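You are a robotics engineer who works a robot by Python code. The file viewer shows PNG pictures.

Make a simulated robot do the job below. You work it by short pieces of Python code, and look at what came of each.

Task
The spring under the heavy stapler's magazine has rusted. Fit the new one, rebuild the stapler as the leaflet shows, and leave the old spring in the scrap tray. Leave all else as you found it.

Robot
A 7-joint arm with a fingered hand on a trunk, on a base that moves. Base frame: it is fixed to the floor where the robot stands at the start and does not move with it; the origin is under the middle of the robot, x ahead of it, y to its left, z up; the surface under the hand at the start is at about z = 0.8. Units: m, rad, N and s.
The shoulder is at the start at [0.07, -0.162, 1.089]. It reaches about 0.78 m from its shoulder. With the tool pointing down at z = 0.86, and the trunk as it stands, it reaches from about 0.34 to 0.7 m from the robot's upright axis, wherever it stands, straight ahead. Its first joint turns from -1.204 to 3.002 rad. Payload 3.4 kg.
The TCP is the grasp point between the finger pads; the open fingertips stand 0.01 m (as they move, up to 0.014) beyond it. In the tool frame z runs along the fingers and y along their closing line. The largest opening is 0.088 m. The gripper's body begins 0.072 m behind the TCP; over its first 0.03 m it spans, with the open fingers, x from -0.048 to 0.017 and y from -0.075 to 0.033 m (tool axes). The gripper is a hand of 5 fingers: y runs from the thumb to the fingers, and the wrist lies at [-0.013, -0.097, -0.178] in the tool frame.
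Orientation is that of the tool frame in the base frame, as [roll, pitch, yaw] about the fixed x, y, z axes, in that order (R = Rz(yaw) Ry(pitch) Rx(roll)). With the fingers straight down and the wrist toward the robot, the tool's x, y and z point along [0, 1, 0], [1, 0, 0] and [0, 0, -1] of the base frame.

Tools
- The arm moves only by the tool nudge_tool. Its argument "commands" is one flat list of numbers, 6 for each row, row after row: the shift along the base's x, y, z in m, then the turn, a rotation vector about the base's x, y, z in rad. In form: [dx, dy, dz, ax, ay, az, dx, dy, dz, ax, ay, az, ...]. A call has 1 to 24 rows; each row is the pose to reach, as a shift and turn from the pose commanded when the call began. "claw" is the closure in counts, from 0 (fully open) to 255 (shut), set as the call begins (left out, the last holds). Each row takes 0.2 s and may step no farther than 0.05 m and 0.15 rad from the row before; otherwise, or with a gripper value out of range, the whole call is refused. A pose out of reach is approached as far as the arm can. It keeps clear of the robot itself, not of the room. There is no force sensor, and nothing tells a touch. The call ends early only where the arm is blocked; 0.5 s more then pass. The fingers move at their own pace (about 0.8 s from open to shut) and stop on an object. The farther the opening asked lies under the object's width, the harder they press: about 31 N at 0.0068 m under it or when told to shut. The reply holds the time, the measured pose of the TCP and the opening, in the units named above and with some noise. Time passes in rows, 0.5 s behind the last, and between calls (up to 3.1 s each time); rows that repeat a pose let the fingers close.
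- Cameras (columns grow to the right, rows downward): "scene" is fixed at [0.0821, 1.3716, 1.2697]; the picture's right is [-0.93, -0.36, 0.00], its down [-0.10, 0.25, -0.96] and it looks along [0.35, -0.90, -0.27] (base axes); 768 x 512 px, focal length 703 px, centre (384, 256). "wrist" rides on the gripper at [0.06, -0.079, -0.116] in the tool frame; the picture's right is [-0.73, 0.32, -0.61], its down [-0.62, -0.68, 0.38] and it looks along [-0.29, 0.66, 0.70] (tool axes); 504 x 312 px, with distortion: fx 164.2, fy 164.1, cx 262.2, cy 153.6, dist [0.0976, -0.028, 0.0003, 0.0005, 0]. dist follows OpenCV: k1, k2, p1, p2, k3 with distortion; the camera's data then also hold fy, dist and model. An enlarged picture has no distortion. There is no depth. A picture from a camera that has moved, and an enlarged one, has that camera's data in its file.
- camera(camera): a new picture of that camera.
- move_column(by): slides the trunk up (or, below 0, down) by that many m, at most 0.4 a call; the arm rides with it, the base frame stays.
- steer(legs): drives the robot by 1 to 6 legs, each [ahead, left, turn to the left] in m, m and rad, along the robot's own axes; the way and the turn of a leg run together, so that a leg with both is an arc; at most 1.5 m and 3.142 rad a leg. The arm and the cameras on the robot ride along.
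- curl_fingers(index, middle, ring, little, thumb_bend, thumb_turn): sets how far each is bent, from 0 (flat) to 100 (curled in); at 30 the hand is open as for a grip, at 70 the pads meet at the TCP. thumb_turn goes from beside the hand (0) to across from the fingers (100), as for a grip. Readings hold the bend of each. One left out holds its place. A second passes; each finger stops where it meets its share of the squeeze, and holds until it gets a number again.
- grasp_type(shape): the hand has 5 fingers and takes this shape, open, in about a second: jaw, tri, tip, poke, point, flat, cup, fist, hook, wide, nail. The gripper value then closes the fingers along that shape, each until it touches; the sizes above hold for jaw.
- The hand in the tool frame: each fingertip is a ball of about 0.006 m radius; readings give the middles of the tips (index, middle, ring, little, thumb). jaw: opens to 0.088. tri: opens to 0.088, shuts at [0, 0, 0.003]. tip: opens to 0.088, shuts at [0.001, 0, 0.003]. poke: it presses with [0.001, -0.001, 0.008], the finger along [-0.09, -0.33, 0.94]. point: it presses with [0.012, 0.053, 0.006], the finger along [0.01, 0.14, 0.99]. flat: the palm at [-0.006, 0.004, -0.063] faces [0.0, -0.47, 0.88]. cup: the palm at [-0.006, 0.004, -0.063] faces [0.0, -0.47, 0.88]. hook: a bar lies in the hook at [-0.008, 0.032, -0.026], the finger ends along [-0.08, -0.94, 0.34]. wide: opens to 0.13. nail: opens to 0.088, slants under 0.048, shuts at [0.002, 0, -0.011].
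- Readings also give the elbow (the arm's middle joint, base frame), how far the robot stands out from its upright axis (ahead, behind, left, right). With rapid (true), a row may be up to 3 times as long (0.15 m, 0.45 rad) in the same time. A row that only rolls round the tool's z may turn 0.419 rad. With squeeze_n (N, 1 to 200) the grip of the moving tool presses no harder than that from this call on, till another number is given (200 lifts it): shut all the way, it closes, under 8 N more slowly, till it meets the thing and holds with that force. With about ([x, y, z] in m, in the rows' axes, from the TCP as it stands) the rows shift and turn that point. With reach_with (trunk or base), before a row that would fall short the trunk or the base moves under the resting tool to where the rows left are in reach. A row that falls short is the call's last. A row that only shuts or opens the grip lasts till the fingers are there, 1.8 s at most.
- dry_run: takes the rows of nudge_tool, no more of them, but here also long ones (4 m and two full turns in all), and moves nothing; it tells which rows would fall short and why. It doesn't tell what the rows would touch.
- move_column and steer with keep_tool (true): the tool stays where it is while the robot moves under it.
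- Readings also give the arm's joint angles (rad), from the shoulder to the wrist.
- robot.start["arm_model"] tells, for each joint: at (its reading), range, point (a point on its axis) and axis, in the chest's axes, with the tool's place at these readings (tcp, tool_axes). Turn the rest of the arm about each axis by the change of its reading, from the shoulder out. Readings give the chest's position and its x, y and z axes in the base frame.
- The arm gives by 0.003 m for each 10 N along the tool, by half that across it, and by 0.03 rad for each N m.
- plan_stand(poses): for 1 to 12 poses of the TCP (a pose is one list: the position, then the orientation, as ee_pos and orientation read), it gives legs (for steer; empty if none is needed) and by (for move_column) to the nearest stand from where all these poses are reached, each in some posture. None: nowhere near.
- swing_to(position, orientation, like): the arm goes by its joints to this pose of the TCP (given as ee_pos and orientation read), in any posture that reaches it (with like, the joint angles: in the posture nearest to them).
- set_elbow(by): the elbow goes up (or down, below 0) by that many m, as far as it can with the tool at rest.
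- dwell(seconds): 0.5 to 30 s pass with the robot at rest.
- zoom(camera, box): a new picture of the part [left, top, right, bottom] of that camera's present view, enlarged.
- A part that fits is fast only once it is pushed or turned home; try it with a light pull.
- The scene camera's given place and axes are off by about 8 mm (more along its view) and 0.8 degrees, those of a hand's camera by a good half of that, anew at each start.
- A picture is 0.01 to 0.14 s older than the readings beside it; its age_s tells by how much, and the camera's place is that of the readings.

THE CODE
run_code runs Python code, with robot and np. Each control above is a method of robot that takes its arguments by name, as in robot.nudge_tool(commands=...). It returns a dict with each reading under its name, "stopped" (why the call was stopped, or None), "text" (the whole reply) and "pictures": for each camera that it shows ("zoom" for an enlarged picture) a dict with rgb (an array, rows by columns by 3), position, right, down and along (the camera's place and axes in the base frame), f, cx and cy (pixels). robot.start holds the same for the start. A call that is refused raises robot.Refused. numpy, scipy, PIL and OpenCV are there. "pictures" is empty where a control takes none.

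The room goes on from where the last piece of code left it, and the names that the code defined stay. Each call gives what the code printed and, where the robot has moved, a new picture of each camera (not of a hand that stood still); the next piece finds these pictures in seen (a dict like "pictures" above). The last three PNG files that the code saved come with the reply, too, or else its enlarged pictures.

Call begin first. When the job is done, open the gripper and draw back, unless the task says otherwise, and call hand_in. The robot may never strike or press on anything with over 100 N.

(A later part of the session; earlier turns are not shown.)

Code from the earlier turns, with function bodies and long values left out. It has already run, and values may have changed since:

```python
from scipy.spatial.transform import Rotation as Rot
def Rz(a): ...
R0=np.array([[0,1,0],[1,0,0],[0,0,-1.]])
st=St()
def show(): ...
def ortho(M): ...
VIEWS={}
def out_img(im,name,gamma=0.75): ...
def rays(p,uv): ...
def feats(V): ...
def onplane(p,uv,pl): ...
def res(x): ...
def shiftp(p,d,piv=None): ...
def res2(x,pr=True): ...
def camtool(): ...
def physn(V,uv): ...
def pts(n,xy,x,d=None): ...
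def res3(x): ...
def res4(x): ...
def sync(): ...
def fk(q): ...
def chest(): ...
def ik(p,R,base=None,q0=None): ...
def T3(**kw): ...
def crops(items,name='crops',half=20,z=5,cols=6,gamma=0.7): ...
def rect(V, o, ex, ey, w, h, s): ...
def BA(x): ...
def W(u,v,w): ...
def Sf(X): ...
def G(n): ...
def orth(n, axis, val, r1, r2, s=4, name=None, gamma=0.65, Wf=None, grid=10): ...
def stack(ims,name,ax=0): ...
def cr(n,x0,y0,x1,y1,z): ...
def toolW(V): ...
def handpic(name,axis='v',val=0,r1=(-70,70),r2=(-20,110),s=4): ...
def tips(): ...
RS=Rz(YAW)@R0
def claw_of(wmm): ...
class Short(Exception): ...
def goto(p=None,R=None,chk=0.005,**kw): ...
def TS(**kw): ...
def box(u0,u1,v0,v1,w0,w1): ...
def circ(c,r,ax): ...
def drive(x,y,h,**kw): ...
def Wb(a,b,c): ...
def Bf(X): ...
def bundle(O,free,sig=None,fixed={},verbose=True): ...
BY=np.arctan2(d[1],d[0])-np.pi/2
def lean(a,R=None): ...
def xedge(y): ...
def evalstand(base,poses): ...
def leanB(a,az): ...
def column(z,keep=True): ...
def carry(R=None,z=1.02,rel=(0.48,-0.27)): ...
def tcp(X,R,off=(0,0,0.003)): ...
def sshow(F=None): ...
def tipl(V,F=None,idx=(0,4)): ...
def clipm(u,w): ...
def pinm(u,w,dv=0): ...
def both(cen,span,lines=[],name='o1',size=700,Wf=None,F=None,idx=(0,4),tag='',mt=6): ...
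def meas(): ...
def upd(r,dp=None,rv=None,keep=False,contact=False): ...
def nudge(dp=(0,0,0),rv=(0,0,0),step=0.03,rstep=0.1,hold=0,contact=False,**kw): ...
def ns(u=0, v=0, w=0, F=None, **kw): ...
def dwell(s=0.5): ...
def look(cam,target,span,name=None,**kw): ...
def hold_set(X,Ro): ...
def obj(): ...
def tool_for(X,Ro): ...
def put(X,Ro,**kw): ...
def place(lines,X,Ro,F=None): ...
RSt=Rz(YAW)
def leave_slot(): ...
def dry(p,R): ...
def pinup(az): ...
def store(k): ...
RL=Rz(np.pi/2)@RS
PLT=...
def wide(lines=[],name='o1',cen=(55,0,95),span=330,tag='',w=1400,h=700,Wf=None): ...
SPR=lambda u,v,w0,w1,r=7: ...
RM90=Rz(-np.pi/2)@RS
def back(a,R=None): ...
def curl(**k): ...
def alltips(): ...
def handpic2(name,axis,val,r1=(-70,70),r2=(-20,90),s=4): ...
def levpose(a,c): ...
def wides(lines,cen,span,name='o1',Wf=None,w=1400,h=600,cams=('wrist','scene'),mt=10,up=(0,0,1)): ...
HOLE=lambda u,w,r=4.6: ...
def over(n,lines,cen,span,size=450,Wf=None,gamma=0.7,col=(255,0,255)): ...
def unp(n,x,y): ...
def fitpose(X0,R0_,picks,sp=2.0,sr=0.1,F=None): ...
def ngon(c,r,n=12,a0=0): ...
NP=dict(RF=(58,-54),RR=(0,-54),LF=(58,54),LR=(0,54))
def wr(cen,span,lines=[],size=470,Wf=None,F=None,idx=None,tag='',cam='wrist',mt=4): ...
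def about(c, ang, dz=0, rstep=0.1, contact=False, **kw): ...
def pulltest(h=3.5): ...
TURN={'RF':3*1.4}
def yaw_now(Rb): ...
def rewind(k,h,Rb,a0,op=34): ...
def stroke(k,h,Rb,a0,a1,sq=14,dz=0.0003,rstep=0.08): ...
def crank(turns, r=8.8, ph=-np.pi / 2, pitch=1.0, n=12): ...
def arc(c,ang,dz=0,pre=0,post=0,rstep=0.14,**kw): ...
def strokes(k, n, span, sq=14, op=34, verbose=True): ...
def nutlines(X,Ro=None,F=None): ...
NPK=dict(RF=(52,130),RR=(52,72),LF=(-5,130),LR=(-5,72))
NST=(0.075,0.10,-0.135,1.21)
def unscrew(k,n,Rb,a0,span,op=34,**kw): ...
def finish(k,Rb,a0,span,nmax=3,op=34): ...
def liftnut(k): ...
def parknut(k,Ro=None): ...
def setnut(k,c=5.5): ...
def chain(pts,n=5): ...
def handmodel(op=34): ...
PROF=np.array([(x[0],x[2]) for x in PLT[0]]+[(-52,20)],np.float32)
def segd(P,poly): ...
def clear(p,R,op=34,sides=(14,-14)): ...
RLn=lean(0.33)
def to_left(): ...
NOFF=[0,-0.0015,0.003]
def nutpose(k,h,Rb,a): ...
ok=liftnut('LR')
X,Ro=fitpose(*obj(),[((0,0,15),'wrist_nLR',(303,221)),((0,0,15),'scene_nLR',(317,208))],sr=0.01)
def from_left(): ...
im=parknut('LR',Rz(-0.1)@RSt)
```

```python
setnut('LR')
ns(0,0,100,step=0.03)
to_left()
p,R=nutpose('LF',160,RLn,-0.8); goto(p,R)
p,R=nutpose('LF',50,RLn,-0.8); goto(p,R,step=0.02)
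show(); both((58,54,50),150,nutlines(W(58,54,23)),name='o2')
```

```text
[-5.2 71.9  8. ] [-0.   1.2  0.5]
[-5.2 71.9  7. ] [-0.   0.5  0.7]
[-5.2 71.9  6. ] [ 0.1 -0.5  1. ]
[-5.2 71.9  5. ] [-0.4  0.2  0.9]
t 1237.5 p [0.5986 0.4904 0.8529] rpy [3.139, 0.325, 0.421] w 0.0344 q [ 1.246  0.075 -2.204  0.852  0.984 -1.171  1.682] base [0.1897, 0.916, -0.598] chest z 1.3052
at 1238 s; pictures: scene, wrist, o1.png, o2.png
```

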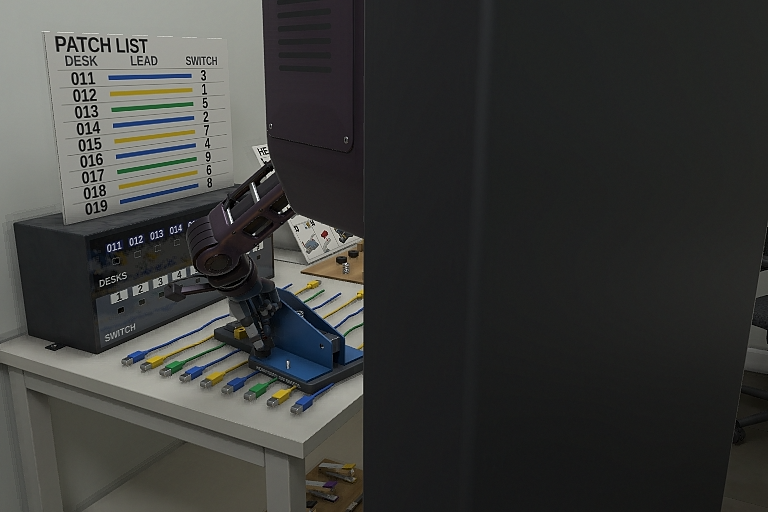

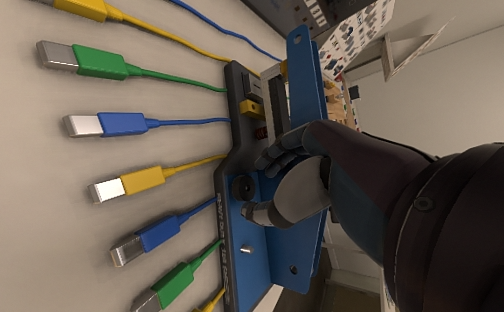

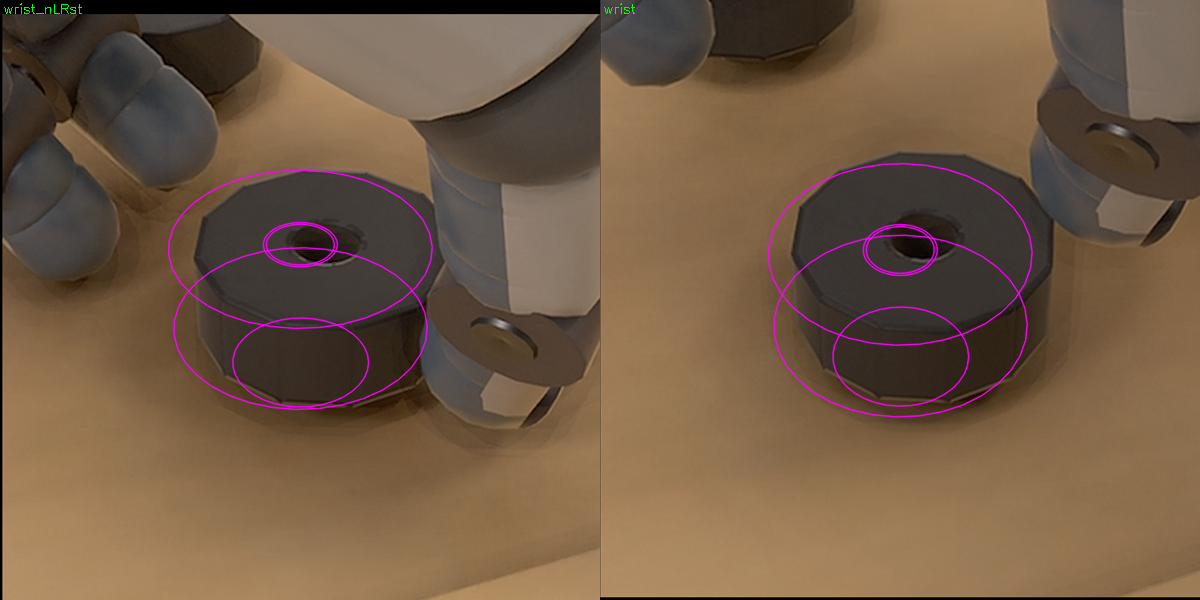

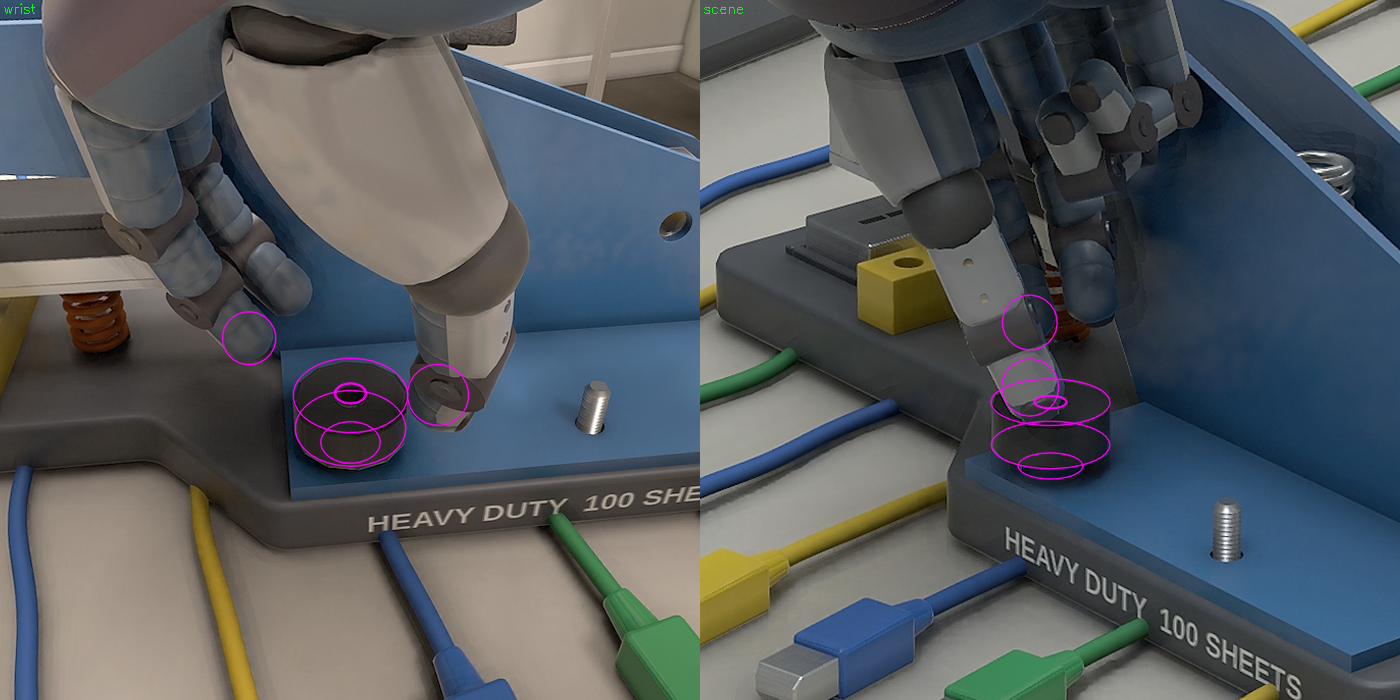

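```python
RLf=lean(0.36)
p,R=nutpose('LF',48,RLf,-0.72); goto(p,R)
p,R=nutpose('LF',33,RLf,-0.72); goto(p,R,step=0.004); print(st.dev*1000)
TURN['LF']=0
print(strokes('LF',8,1.57))
both((58,54,36),80,nutlines(W(58,54,23+TURN['LF']/2/np.pi)),size=600)
```

```text
[ 0.7725 -0.7111 -0.2483]
LF turns 2.0 [[0.6, 2.6, -0.6, 2.5, 14.5], [-0.6, 1.0, -1.1, 3.7, 16.8], [-1.0, 0.4, -0.6, 1.1, 16.1], [0.1, 1.3, -0.1, 3.9, 16.2], [-1.7, 2.0, -1.4, 0.5, 17.2], [-1.9, 2.3, -1.5, 1.8, 16.8], [-1.0, 1.8, 0.1, -0.0, 17.5], [-1.4, 0.9, -1.5, -0.2, 16.4]]
True
at 1302 s; pictures: scene, wrist, o1.png
```

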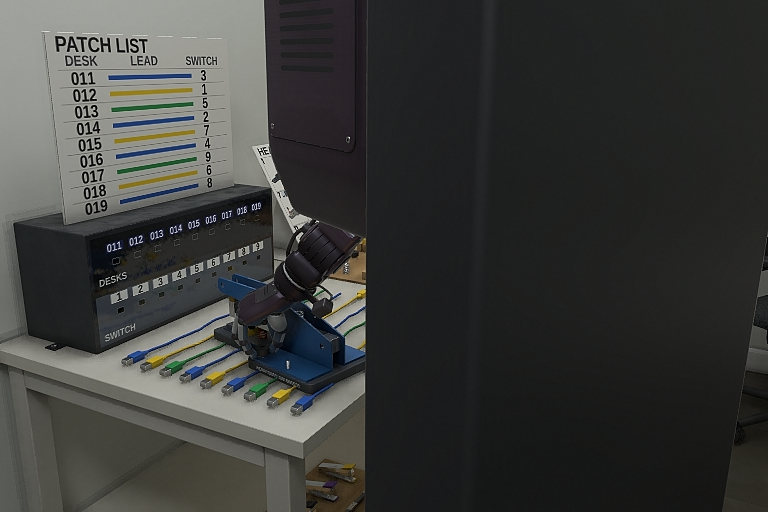

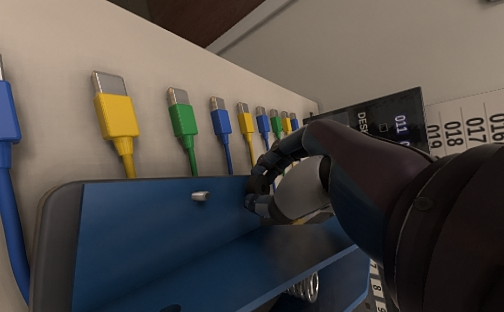

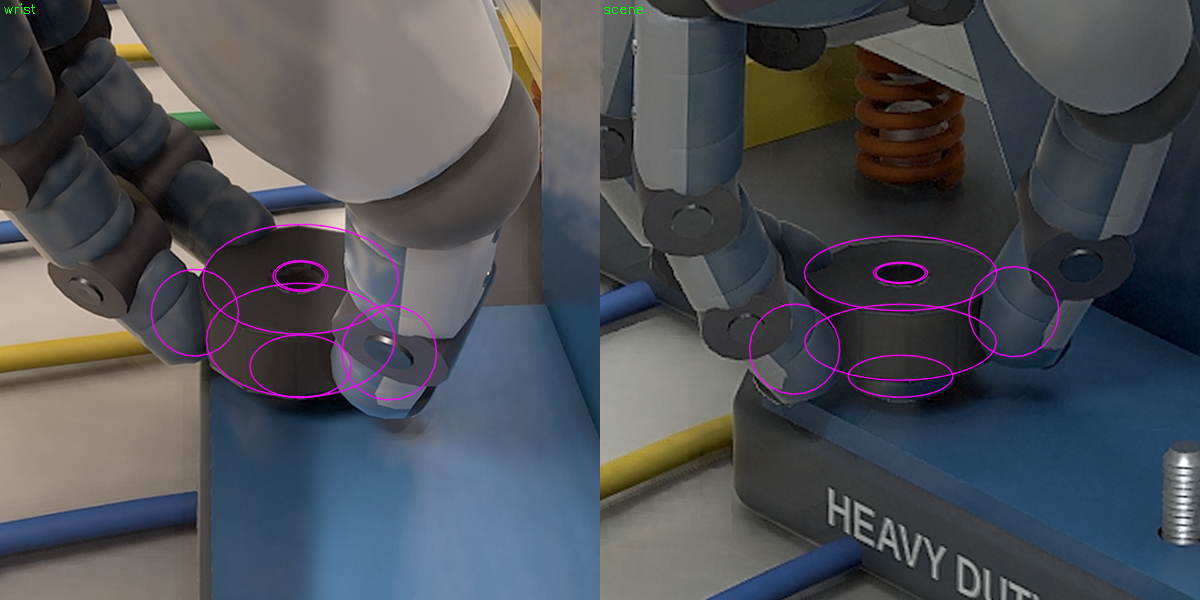

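```python
ok=unscrew('LF',4,RLf,-0.72,1.57)
if ok: ok=unscrew('LF',4,RLf,-0.72,1.57)
if ok: print(finish('LF',RLf,-0.72,1.5))
both((58,54,38),80,nutlines(W(58,54,26+TURN['LF']/2/np.pi)),size=600)
```

```text
LF turns 3.0 [[-1.0, 1.8, 0.2, 0.8, 16.0], [-0.0, 1.9, 0.4, 5.5, 16.4], [-0.6, 1.6, 0.4, 3.1, 16.0], [-0.3, 0.9, -1.1, 5.1, 15.4]]
LF turns 4.0 [[-0.1, 1.7, 0.1, 7.1, 17.0], [-0.4, 0.6, -1.5, 4.4, 16.6], [-0.7, 1.1, -0.4, 5.8, 15.4], [-0.1, 0.7, -1.0, -0.0, 14.2]]
LF turns 4.24 [[-0.3, 2.2, 0.2, -0.7, 16.7]]
pull 0.2 1.2 0.0168
True
at 1383 s; pictures: scene, wrist, o1.png
```

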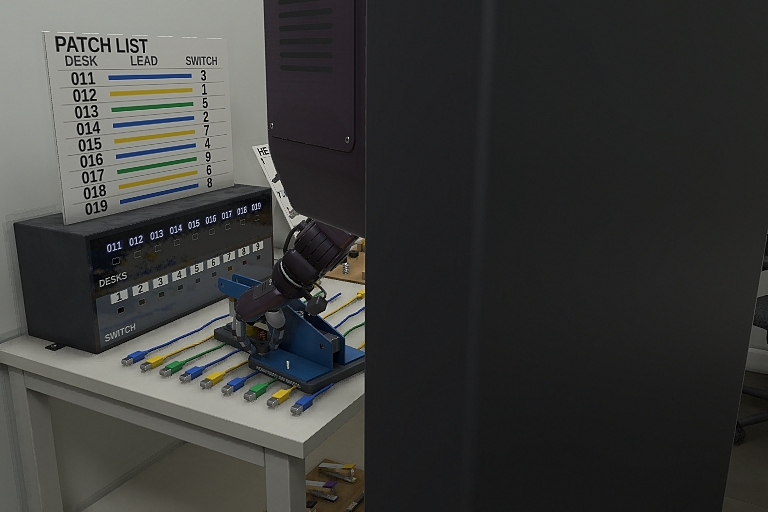

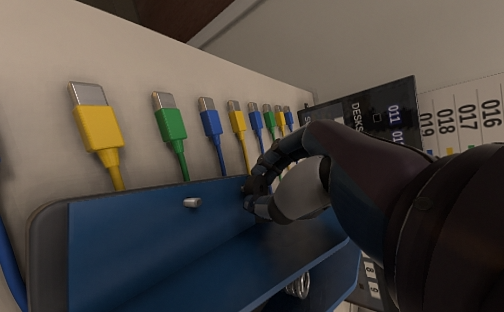

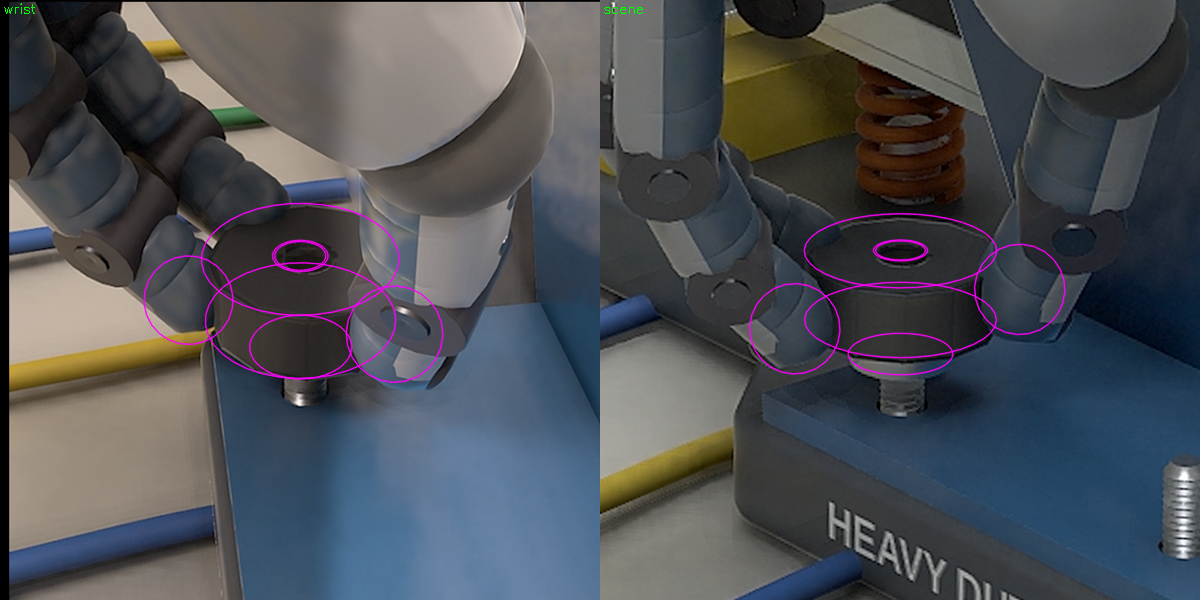

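```python
ns(0,1.2,0,contact=True); print(st.dev@RSt*1000)
ok=liftnut('LF'); print(ok)
both((58,54,42),70,nutlines(*obj()),size=600,tag='_nLF',idx=None)
```

```text
[-0.0352  0.2555  1.1669]
LF [ 2.8 -2.8 12.4] 0.016
True
at 1386 s; pictures: scene, wrist, o1.png
```

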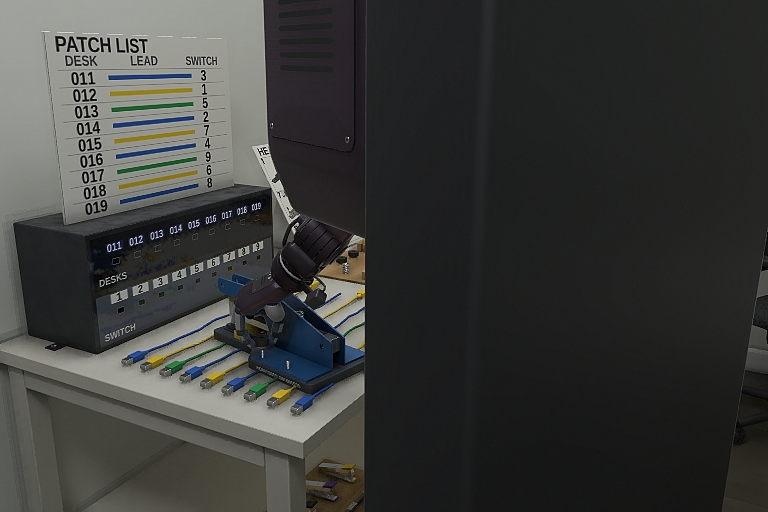

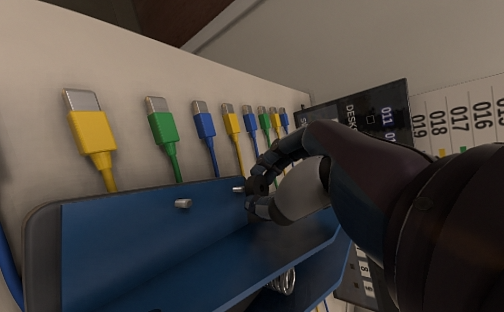

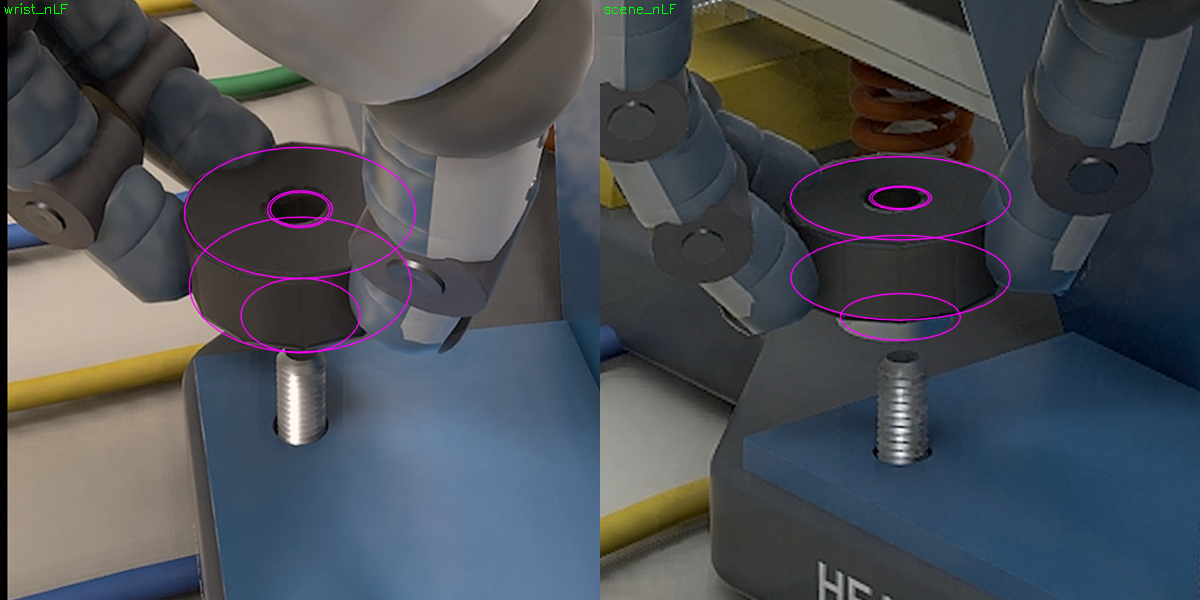

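```python
NPK['LF']=(-8,124)
ns(0,12,40,step=0.012); ns(0,10,95,step=0.025); print(st.w)
from_left()
im=parknut('LF',Rz(-0.05)@RSt); stack([im],'o1'); print(st.w)
both((*NPK['LF'],25),170,nutlines(*obj(),Bf),Wf=Wb,F=Bf,idx=None)
```

```text
0.0161
0.0165
at 1405 s; pictures: scene, wrist, o1.png
```

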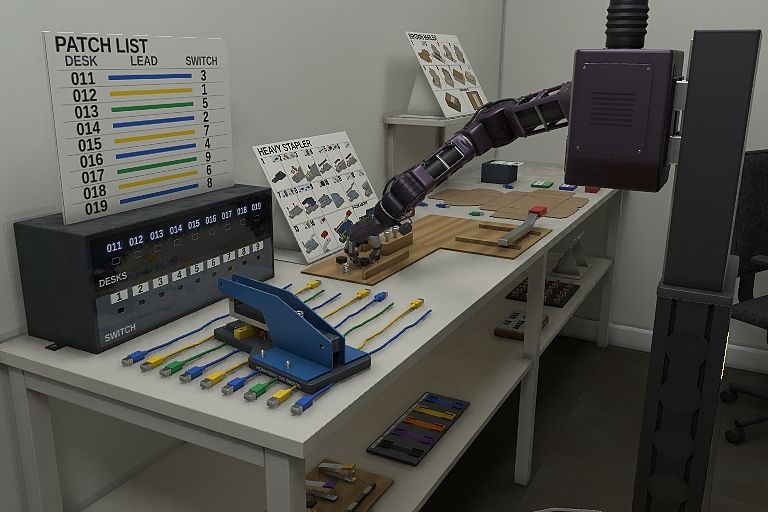

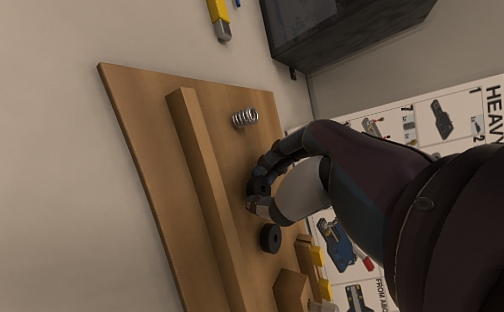

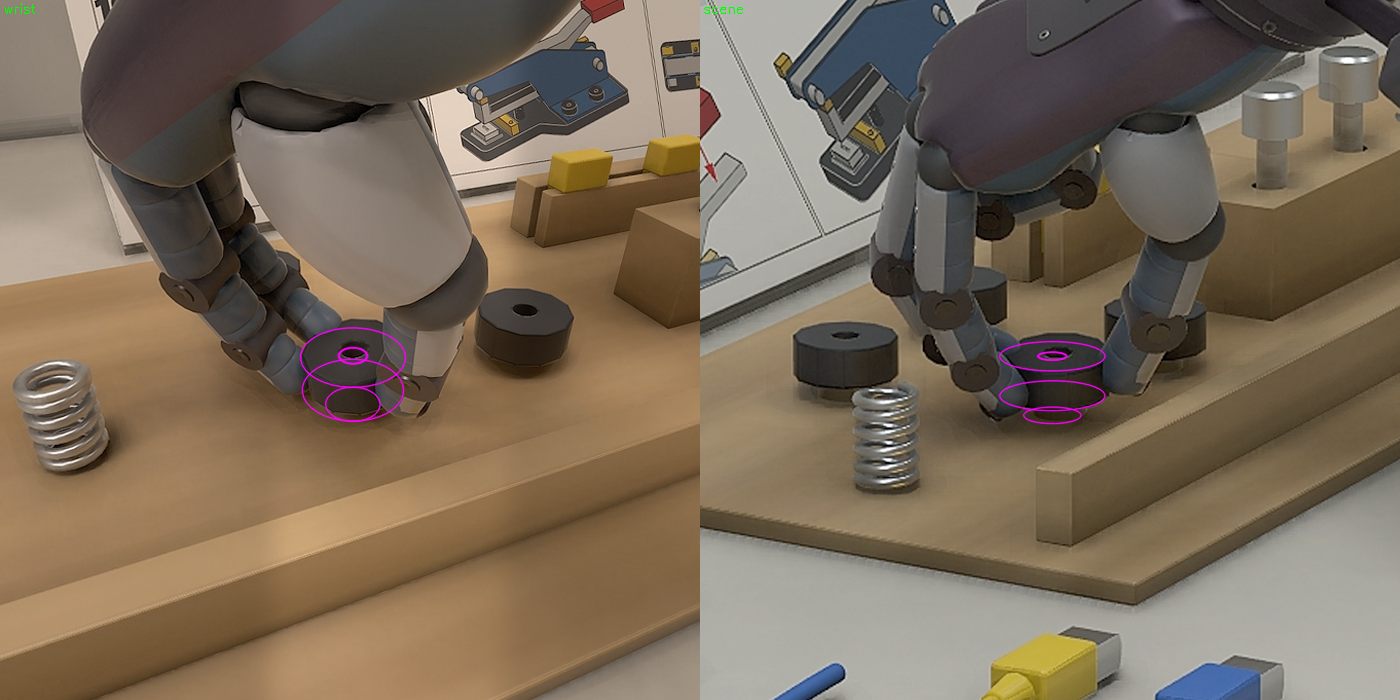

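```python
setnut('LF',4.5)
ns(0,0,110,step=0.03)
print(Rot.from_matrix(RM90@RS.T).as_rotvec(),Rot.from_matrix(RL@RS.T).as_rotvec(), RSt.T@RM90)
```

```text
[ -8.2 123.4   7.4] [0.  0.6 0. ]
[ -8.2 123.4   6.4] [0.2 0.7 0.7]
[ -8.2 123.4   5.4] [0.6 0.8 1.2]
[ -8.2 123.4   4.4] [0.7 0.7 1.9]
[ 0.      0.     -1.5708] [0.     0.     1.5708] [[ 1.  0.  0.]
 [ 0. -1.  0.]
 [ 0.  0. -1.]]
at 1411 s; pictures: scene, wrist, o1.png
```

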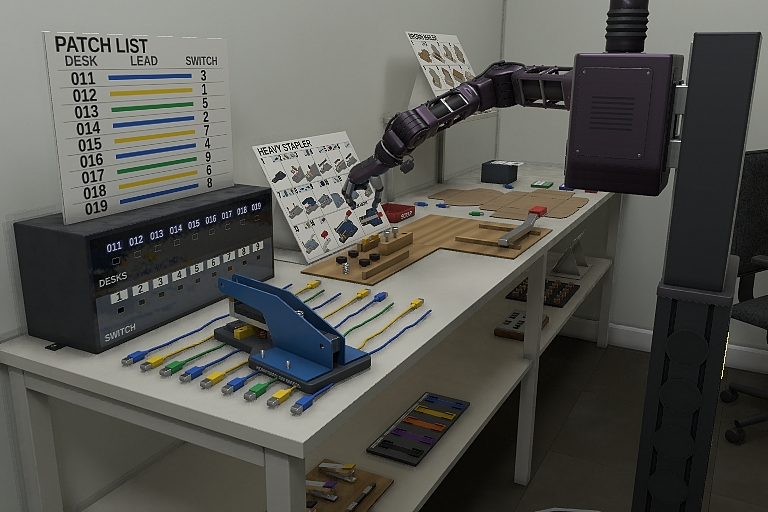

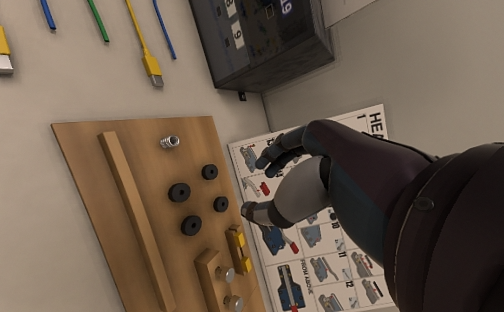

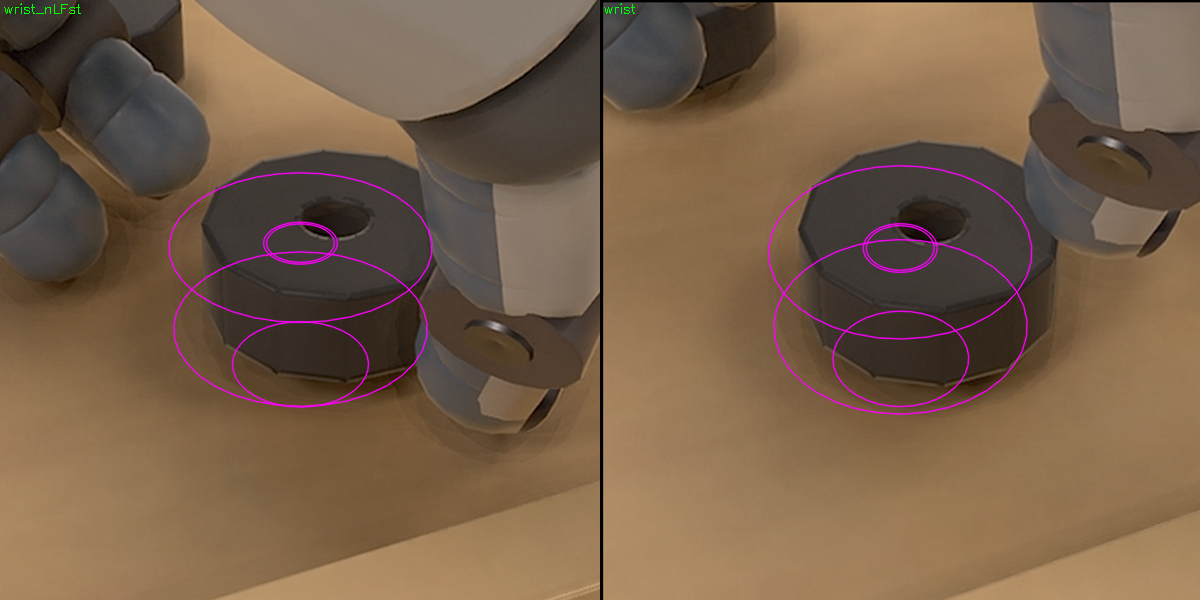

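```python
for k in ['h_tip245','h_tri190','g_tip245','g_tri190']:
    V=VIEWS[k]; p,R=V['tool']; print(k,(R.T@(G(k)['position']-p)).round(2))
# plate centre of mass
P=PROF.astype(float); x,y=P[:,0],P[:,1]; x1,y1=np.roll(x,-1),np.roll(y,-1); c=x*y1-x1*y; Ar=c.sum()/2; cx=((x+x1)*c).sum()/6/Ar; cy=((y+y1)*c).sum()/6/Ar; Ar=abs(Ar)
Af=125*50.5; print(Ar,cx,cy,'CoM',(Ar*cx+Af*10.5)/(Ar+Af),(Ar*14+Af*40.75)/(Ar+Af),(Ar*cy+Af*21.5)/(Ar+Af),'vol',(Ar+Af)*3)
```

```text
h_tip245 [ 1.01 -0.05 -0.24]
h_tri190 [ 1.01 -0.05 -0.24]
g_tip245 [ 0.07 -1.04 -0.24]
g_tri190 [ 0.07 -1.04 -0.24]
13924.5 60.068596119549476 68.15029863430165 CoM 44.60673107015203 22.344091268468645 53.5987341667902 vol 60711.0
at 1411 s; pictures: none, as the robot has not moved
```

```python
carry(Rz(0.65)@RS,z=1.0); column(1.29); drive(0.10,0.68,-0.2)
d=ST0=G('scene')['position']-W(40,-40,170); ang=np.arctan2(d[1],d[0])-np.arctan2(RS[1,0],RS[0,0]); print(ang)
goto(W(40,-40,170),Rz(ang)@RS)
nudge(claw=claw_of(9),hold=3); alltips(); print(st.w)
im=handpic('h_tri9','v',0,(-60,60),(-20,80),7)
stack([im],'o1')
```

```text
0.8089842004790049
[[8.3, 10.5, 2.9], [-6.8, 9.8, 2.6], [-20.5, -5.9, -46.0], [-30.7, -7.4, -52.3], [-0.3, -11.2, 1.9]] [66.0, 66.0, 95.0, 96.0, 65.0, 100.0]
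0.0099
at 1421 s; pictures: scene, wrist, o1.png
```

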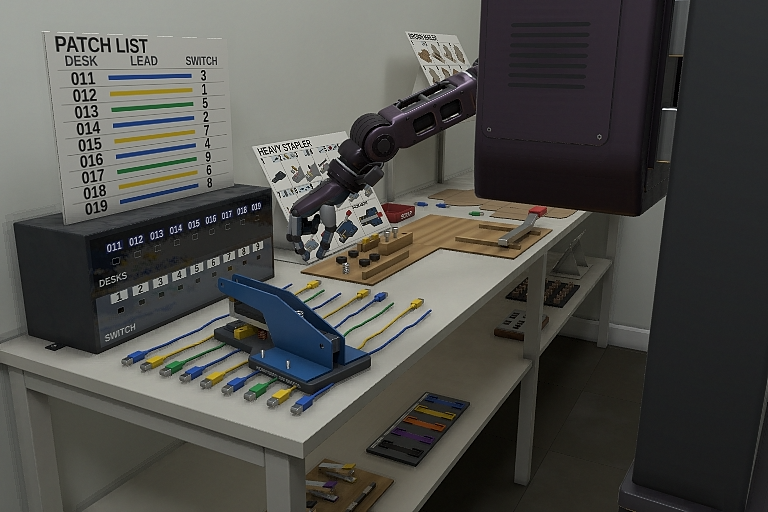

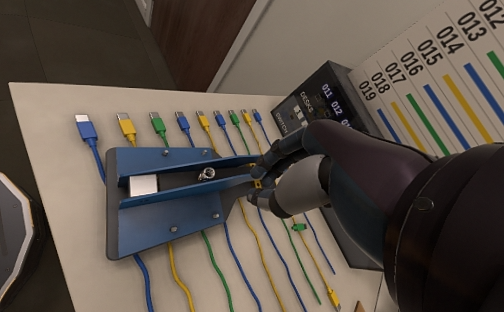

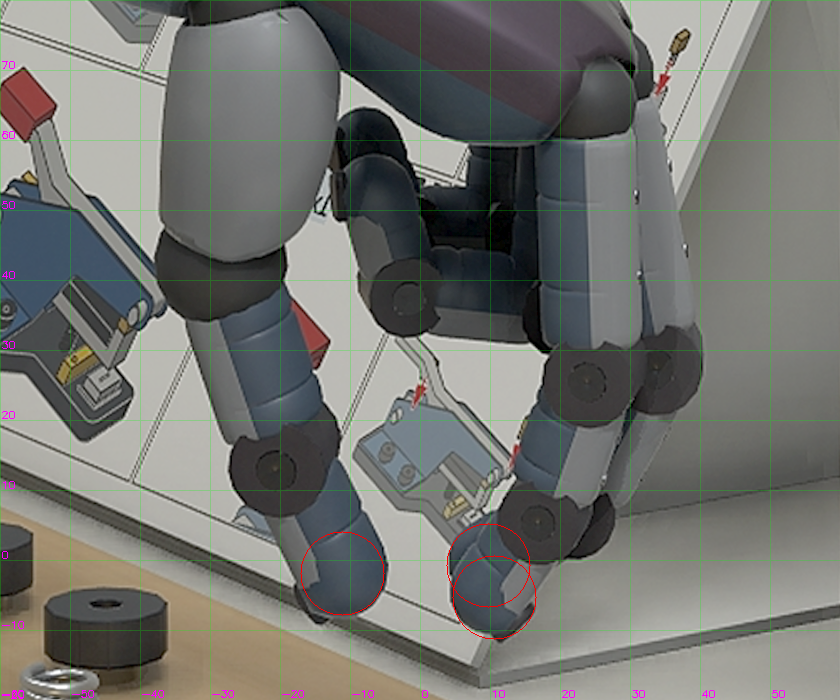

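```python
PG=(45,94)
def plpose(side,w=PG[1],dv=0,u=PG[0]):
    R=RM90 if side<0 else RL
    return tcp(W(u,side*14+dv,w),R,(0,-0.0004,0.0025)),R
for S in [(0.19,0.92,-0.6,1.38),(0.19,0.92,-0.6,1.33),(0.22,0.95,-0.7,1.35)]:
    print('R',S,evalstand(S,[plpose(-1,w) for w in (94,130,230)]))
for S in [(0.10,0.68,-0.2,1.29),(0.10,0.68,-0.2,1.36),(0.10,0.62,-0.1,1.33),(0.12,0.75,-0.1,1.33)]:
    print('L',S,evalstand(S,[plpose(1,w) for w in (94,130,230)]))
RB0=Rz(BY)@R0
for S in [(0.0,-0.30,-0.135,1.27),(0.01,-0.25,-0.135,1.25),(-0.03,-0.22,-0.135,1.27)]:
    print(S,round(xedge(S[1])-S[0],3),evalstand(S,[(Wb(a,b,c),RB0) for a,b in ((25,-345),(-62,-245)) for c in (82,200)]))
```

```text
R (0.19, 0.92, -0.6, 1.38) [0.16, 0.18, 0.13]
R (0.19, 0.92, -0.6, 1.33) [0.17, 0.15, 0.12]
R (0.22, 0.95, -0.7, 1.35) [0.21, 0.18, 0.14]
L (0.1, 0.68, -0.2, 1.29) [0.53, 0.52, 0.45]
L (0.1, 0.68, -0.2, 1.36) [0.54, 0.54, 0.5]
L (0.1, 0.62, -0.1, 1.33) [0.64, 0.62, 0.55]
L (0.12, 0.75, -0.1, 1.33) [0.49, 0.49, 0.43]
(0.0, -0.3, -0.135, 1.27) 0.319 [0.61, 0.47, 0.38, 0.33]
(0.01, -0.25, -0.135, 1.25) 0.315 [0.62, 0.48, 0.4, 0.34]
(-0.03, -0.22, -0.135, 1.27) 0.359 [0.2, 0.56, 0.51, 0.41]
at 1421 s; pictures: none, as the robot has not moved
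```

```python
goto(W(45,14,190),RL); column(1.33); drive(0.10,0.64,-0.12)
p,R=plpose(1,150,1.0); goto(p,R)
p,R=plpose(1,114,1.0); goto(p,R,step=0.01)
PLL=[PLT[1],[(x,12.5,z) for x,_,z in PLT[1]]]; PLR=[PLT[0],[(x,-12.5,z) for x,_,z in PLT[0]]]
sshow(); both((45,10,105),90,PLL+PLR,idx=(0,1,4))
```

```text
tcp [ 45.4  14.9 115.3] idx [ 37.1  25.4 112.4] mid [ 52.2  24.7 112.7] th [ 45.7   3.7 113.4] w 9.9 q [ 1.17  0.74 -1.78  1.38  2.   -0.61 -1.08]
at 1428 s; pictures: scene, wrist, o1.png
```

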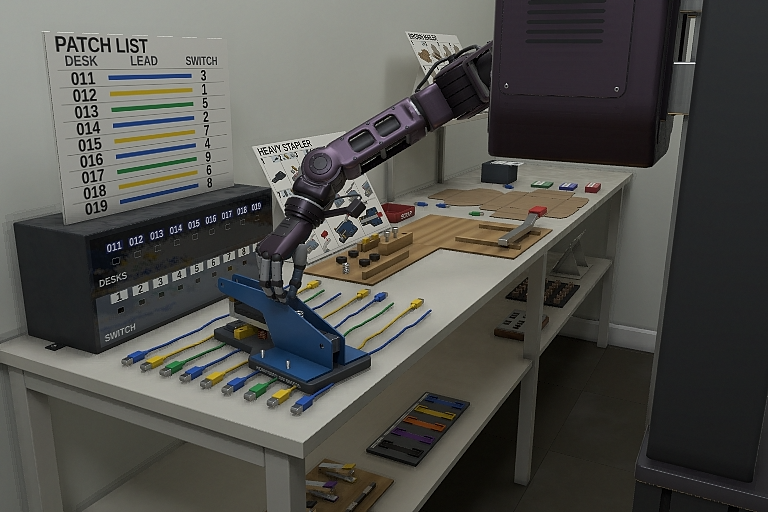

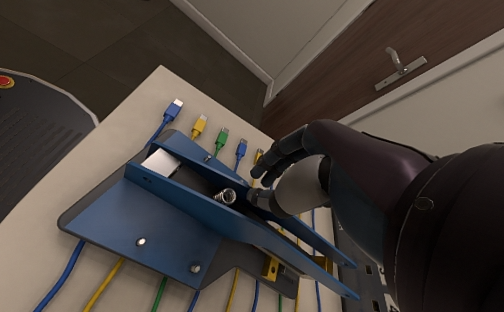

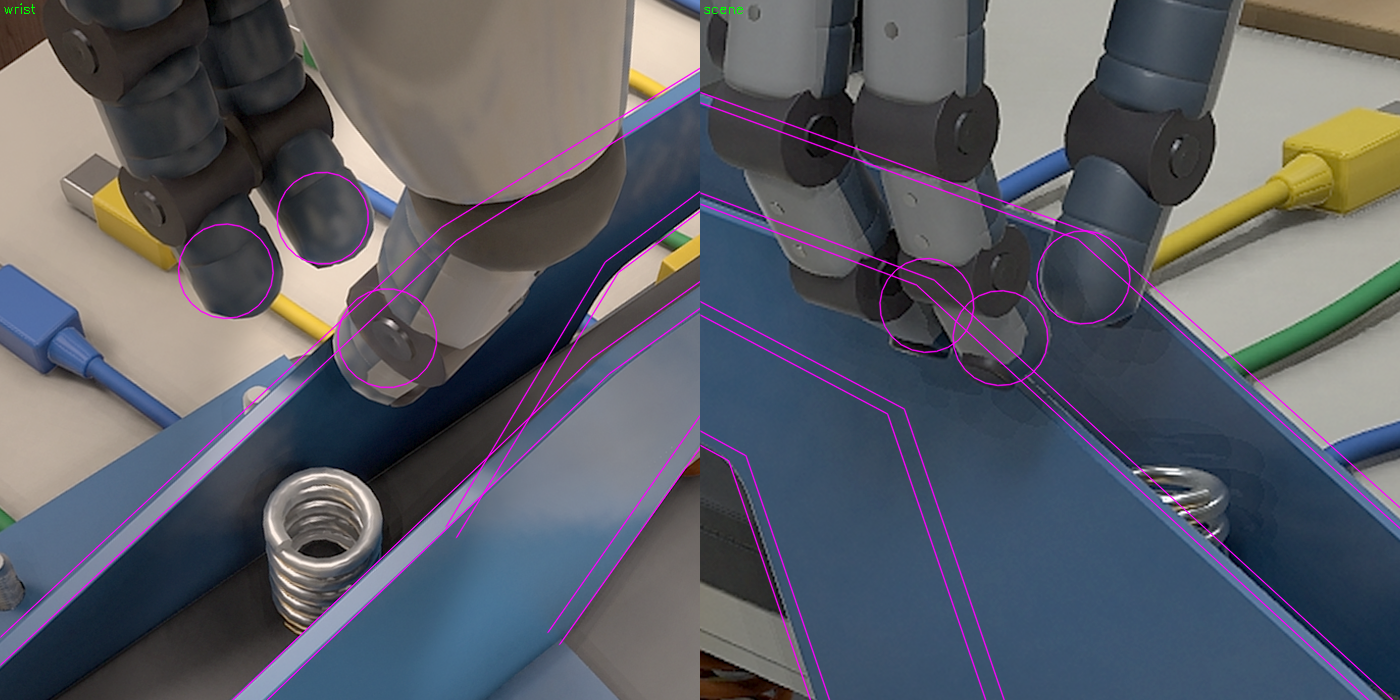

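```python
p,R=plpose(1,108,1.7); goto(p,R,step=0.004)
for i in range(4):
    ns(0,0,-3.5,contact=True); print(np.round(st.dev@RSt*1000,1),(st.devr*1000).round(0))
    if np.linalg.norm(st.dev)>0.002: break
sshow(); both((45,10,98),70,PLL+PLR,idx=(0,1,4))
```

```text
[-0.6 -0.9  0.2] [ 0. -2.  0.]
[ 0.  -0.8 -0.6] [ 0. -1. -1.]
[ 0.5  0.1 -0.7] [-0. -1. -1.]
[-0.1 -0.   0.1] [1. 0. 1.]
tcp [45.6 15.9 96.3] idx [37.3 26.4 93.4] mid [52.4 25.7 93.7] th [45.9  4.7 94.4] w 9.9 q [ 1.14  0.71 -1.79  1.32  2.04 -0.59 -1.14]
at 1432 s; pictures: scene, wrist, o1.png
```

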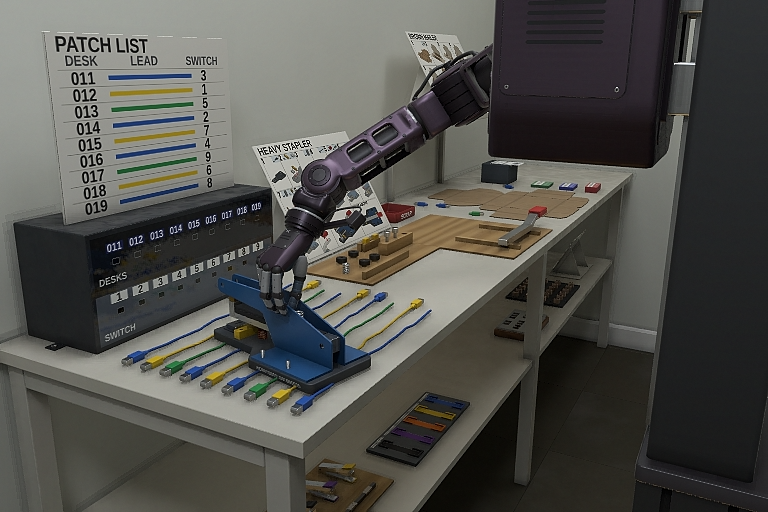

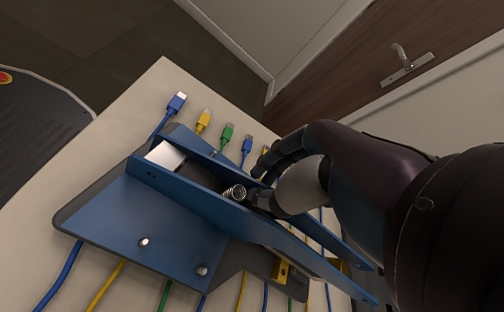

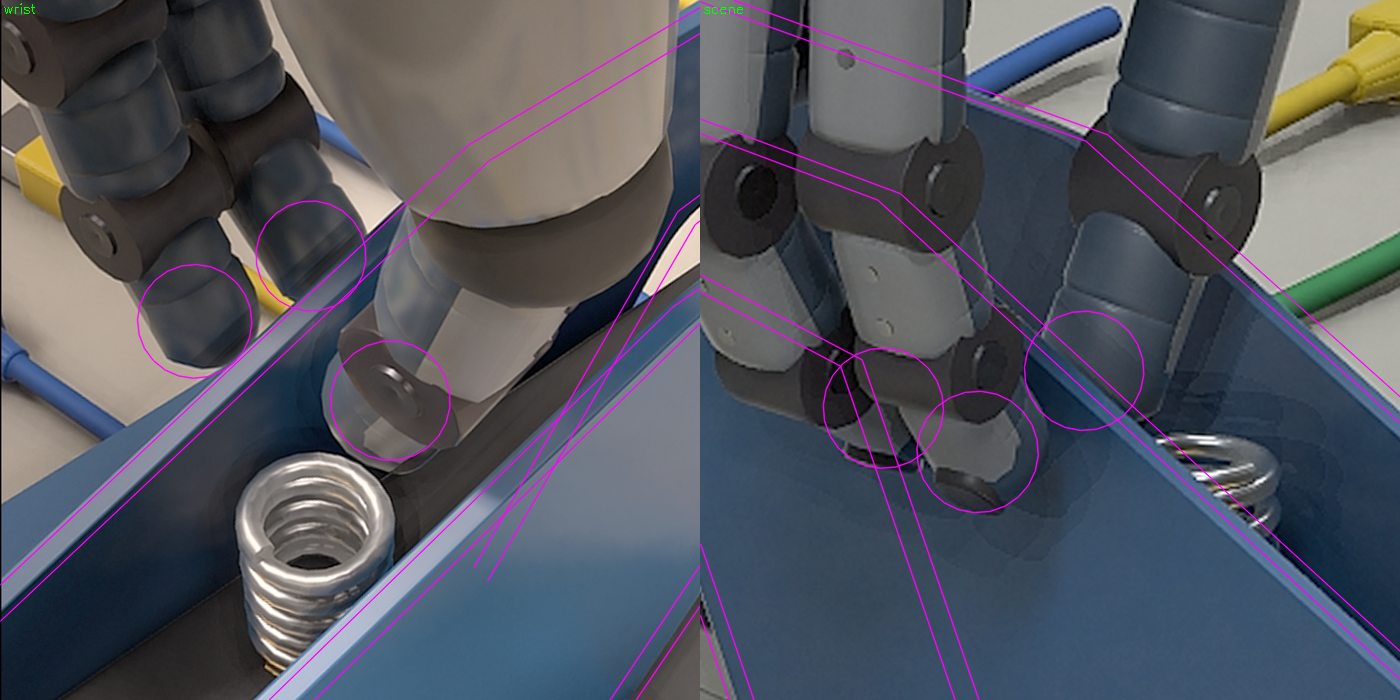

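```python
def plate_model(side):
    s=side; o=[(x,s*15.5,z) for x,_,z in PLT[0]]; i=[(x,s*12.5,z) for x,_,z in PLT[0]]
    return [o,i,[(-52,s*15.5,23),(-52,s*66,23),(73,s*66,23),(73,s*15.5,23)],[(-52,s*12.5,20),(-52,s*66,20),(73,s*66,20)]]+circ((0,s*54,23),3.5,'w')+circ((58,s*54,23),3.5,'w')+circ((204,s*15.5,97),4.6,'v')+circ((-33,s*15.5,53.8),4.6,'v')
PML,PMR=plate_model(1),plate_model(-1)
wides(PML,(80,25,60),330,name='o2')
ns(0,-1.3,0,contact=True)
nudge(claw=255,squeeze_n=26,hold=4,contact=True); print(np.round(st.dev@RSt*1000,1),(st.devr*1000).round(0),st.w); alltips()
hold_set(W(0,0,0),RSt)
for i in range(3):
    ns(0,0,2,contact=True); print(np.round(st.dev@RSt*1000,1),(st.devr@RSt*1000).round(0),st.w)
wides(place(PML,*obj()),(80,25,60),330,name='o1')
```

```text
[ 0.3 -0.9 -0.1] [ 1. -2.  0.] 0.0002
[[6.9, 4.8, 3.4], [-6.6, 5.0, 3.0], [-21.8, -3.4, -54.0], [-31.5, -5.1, -59.1], [-0.2, -5.4, 1.6]] [70.0, 71.0, 100.0, 100.0, 69.0, 100.0]
[-0.1 -1.3 -1.1] [ 2. -1. -1.] 0.0002
[ 0.3 -0.5 -0.6] [ 3. -0. -1.] 0.0001
[-0.1 -0.8  0.3] [ 2. -1.  1.] 0.0001
at 1437 s; pictures: scene, wrist, o2.png, o1.png
```

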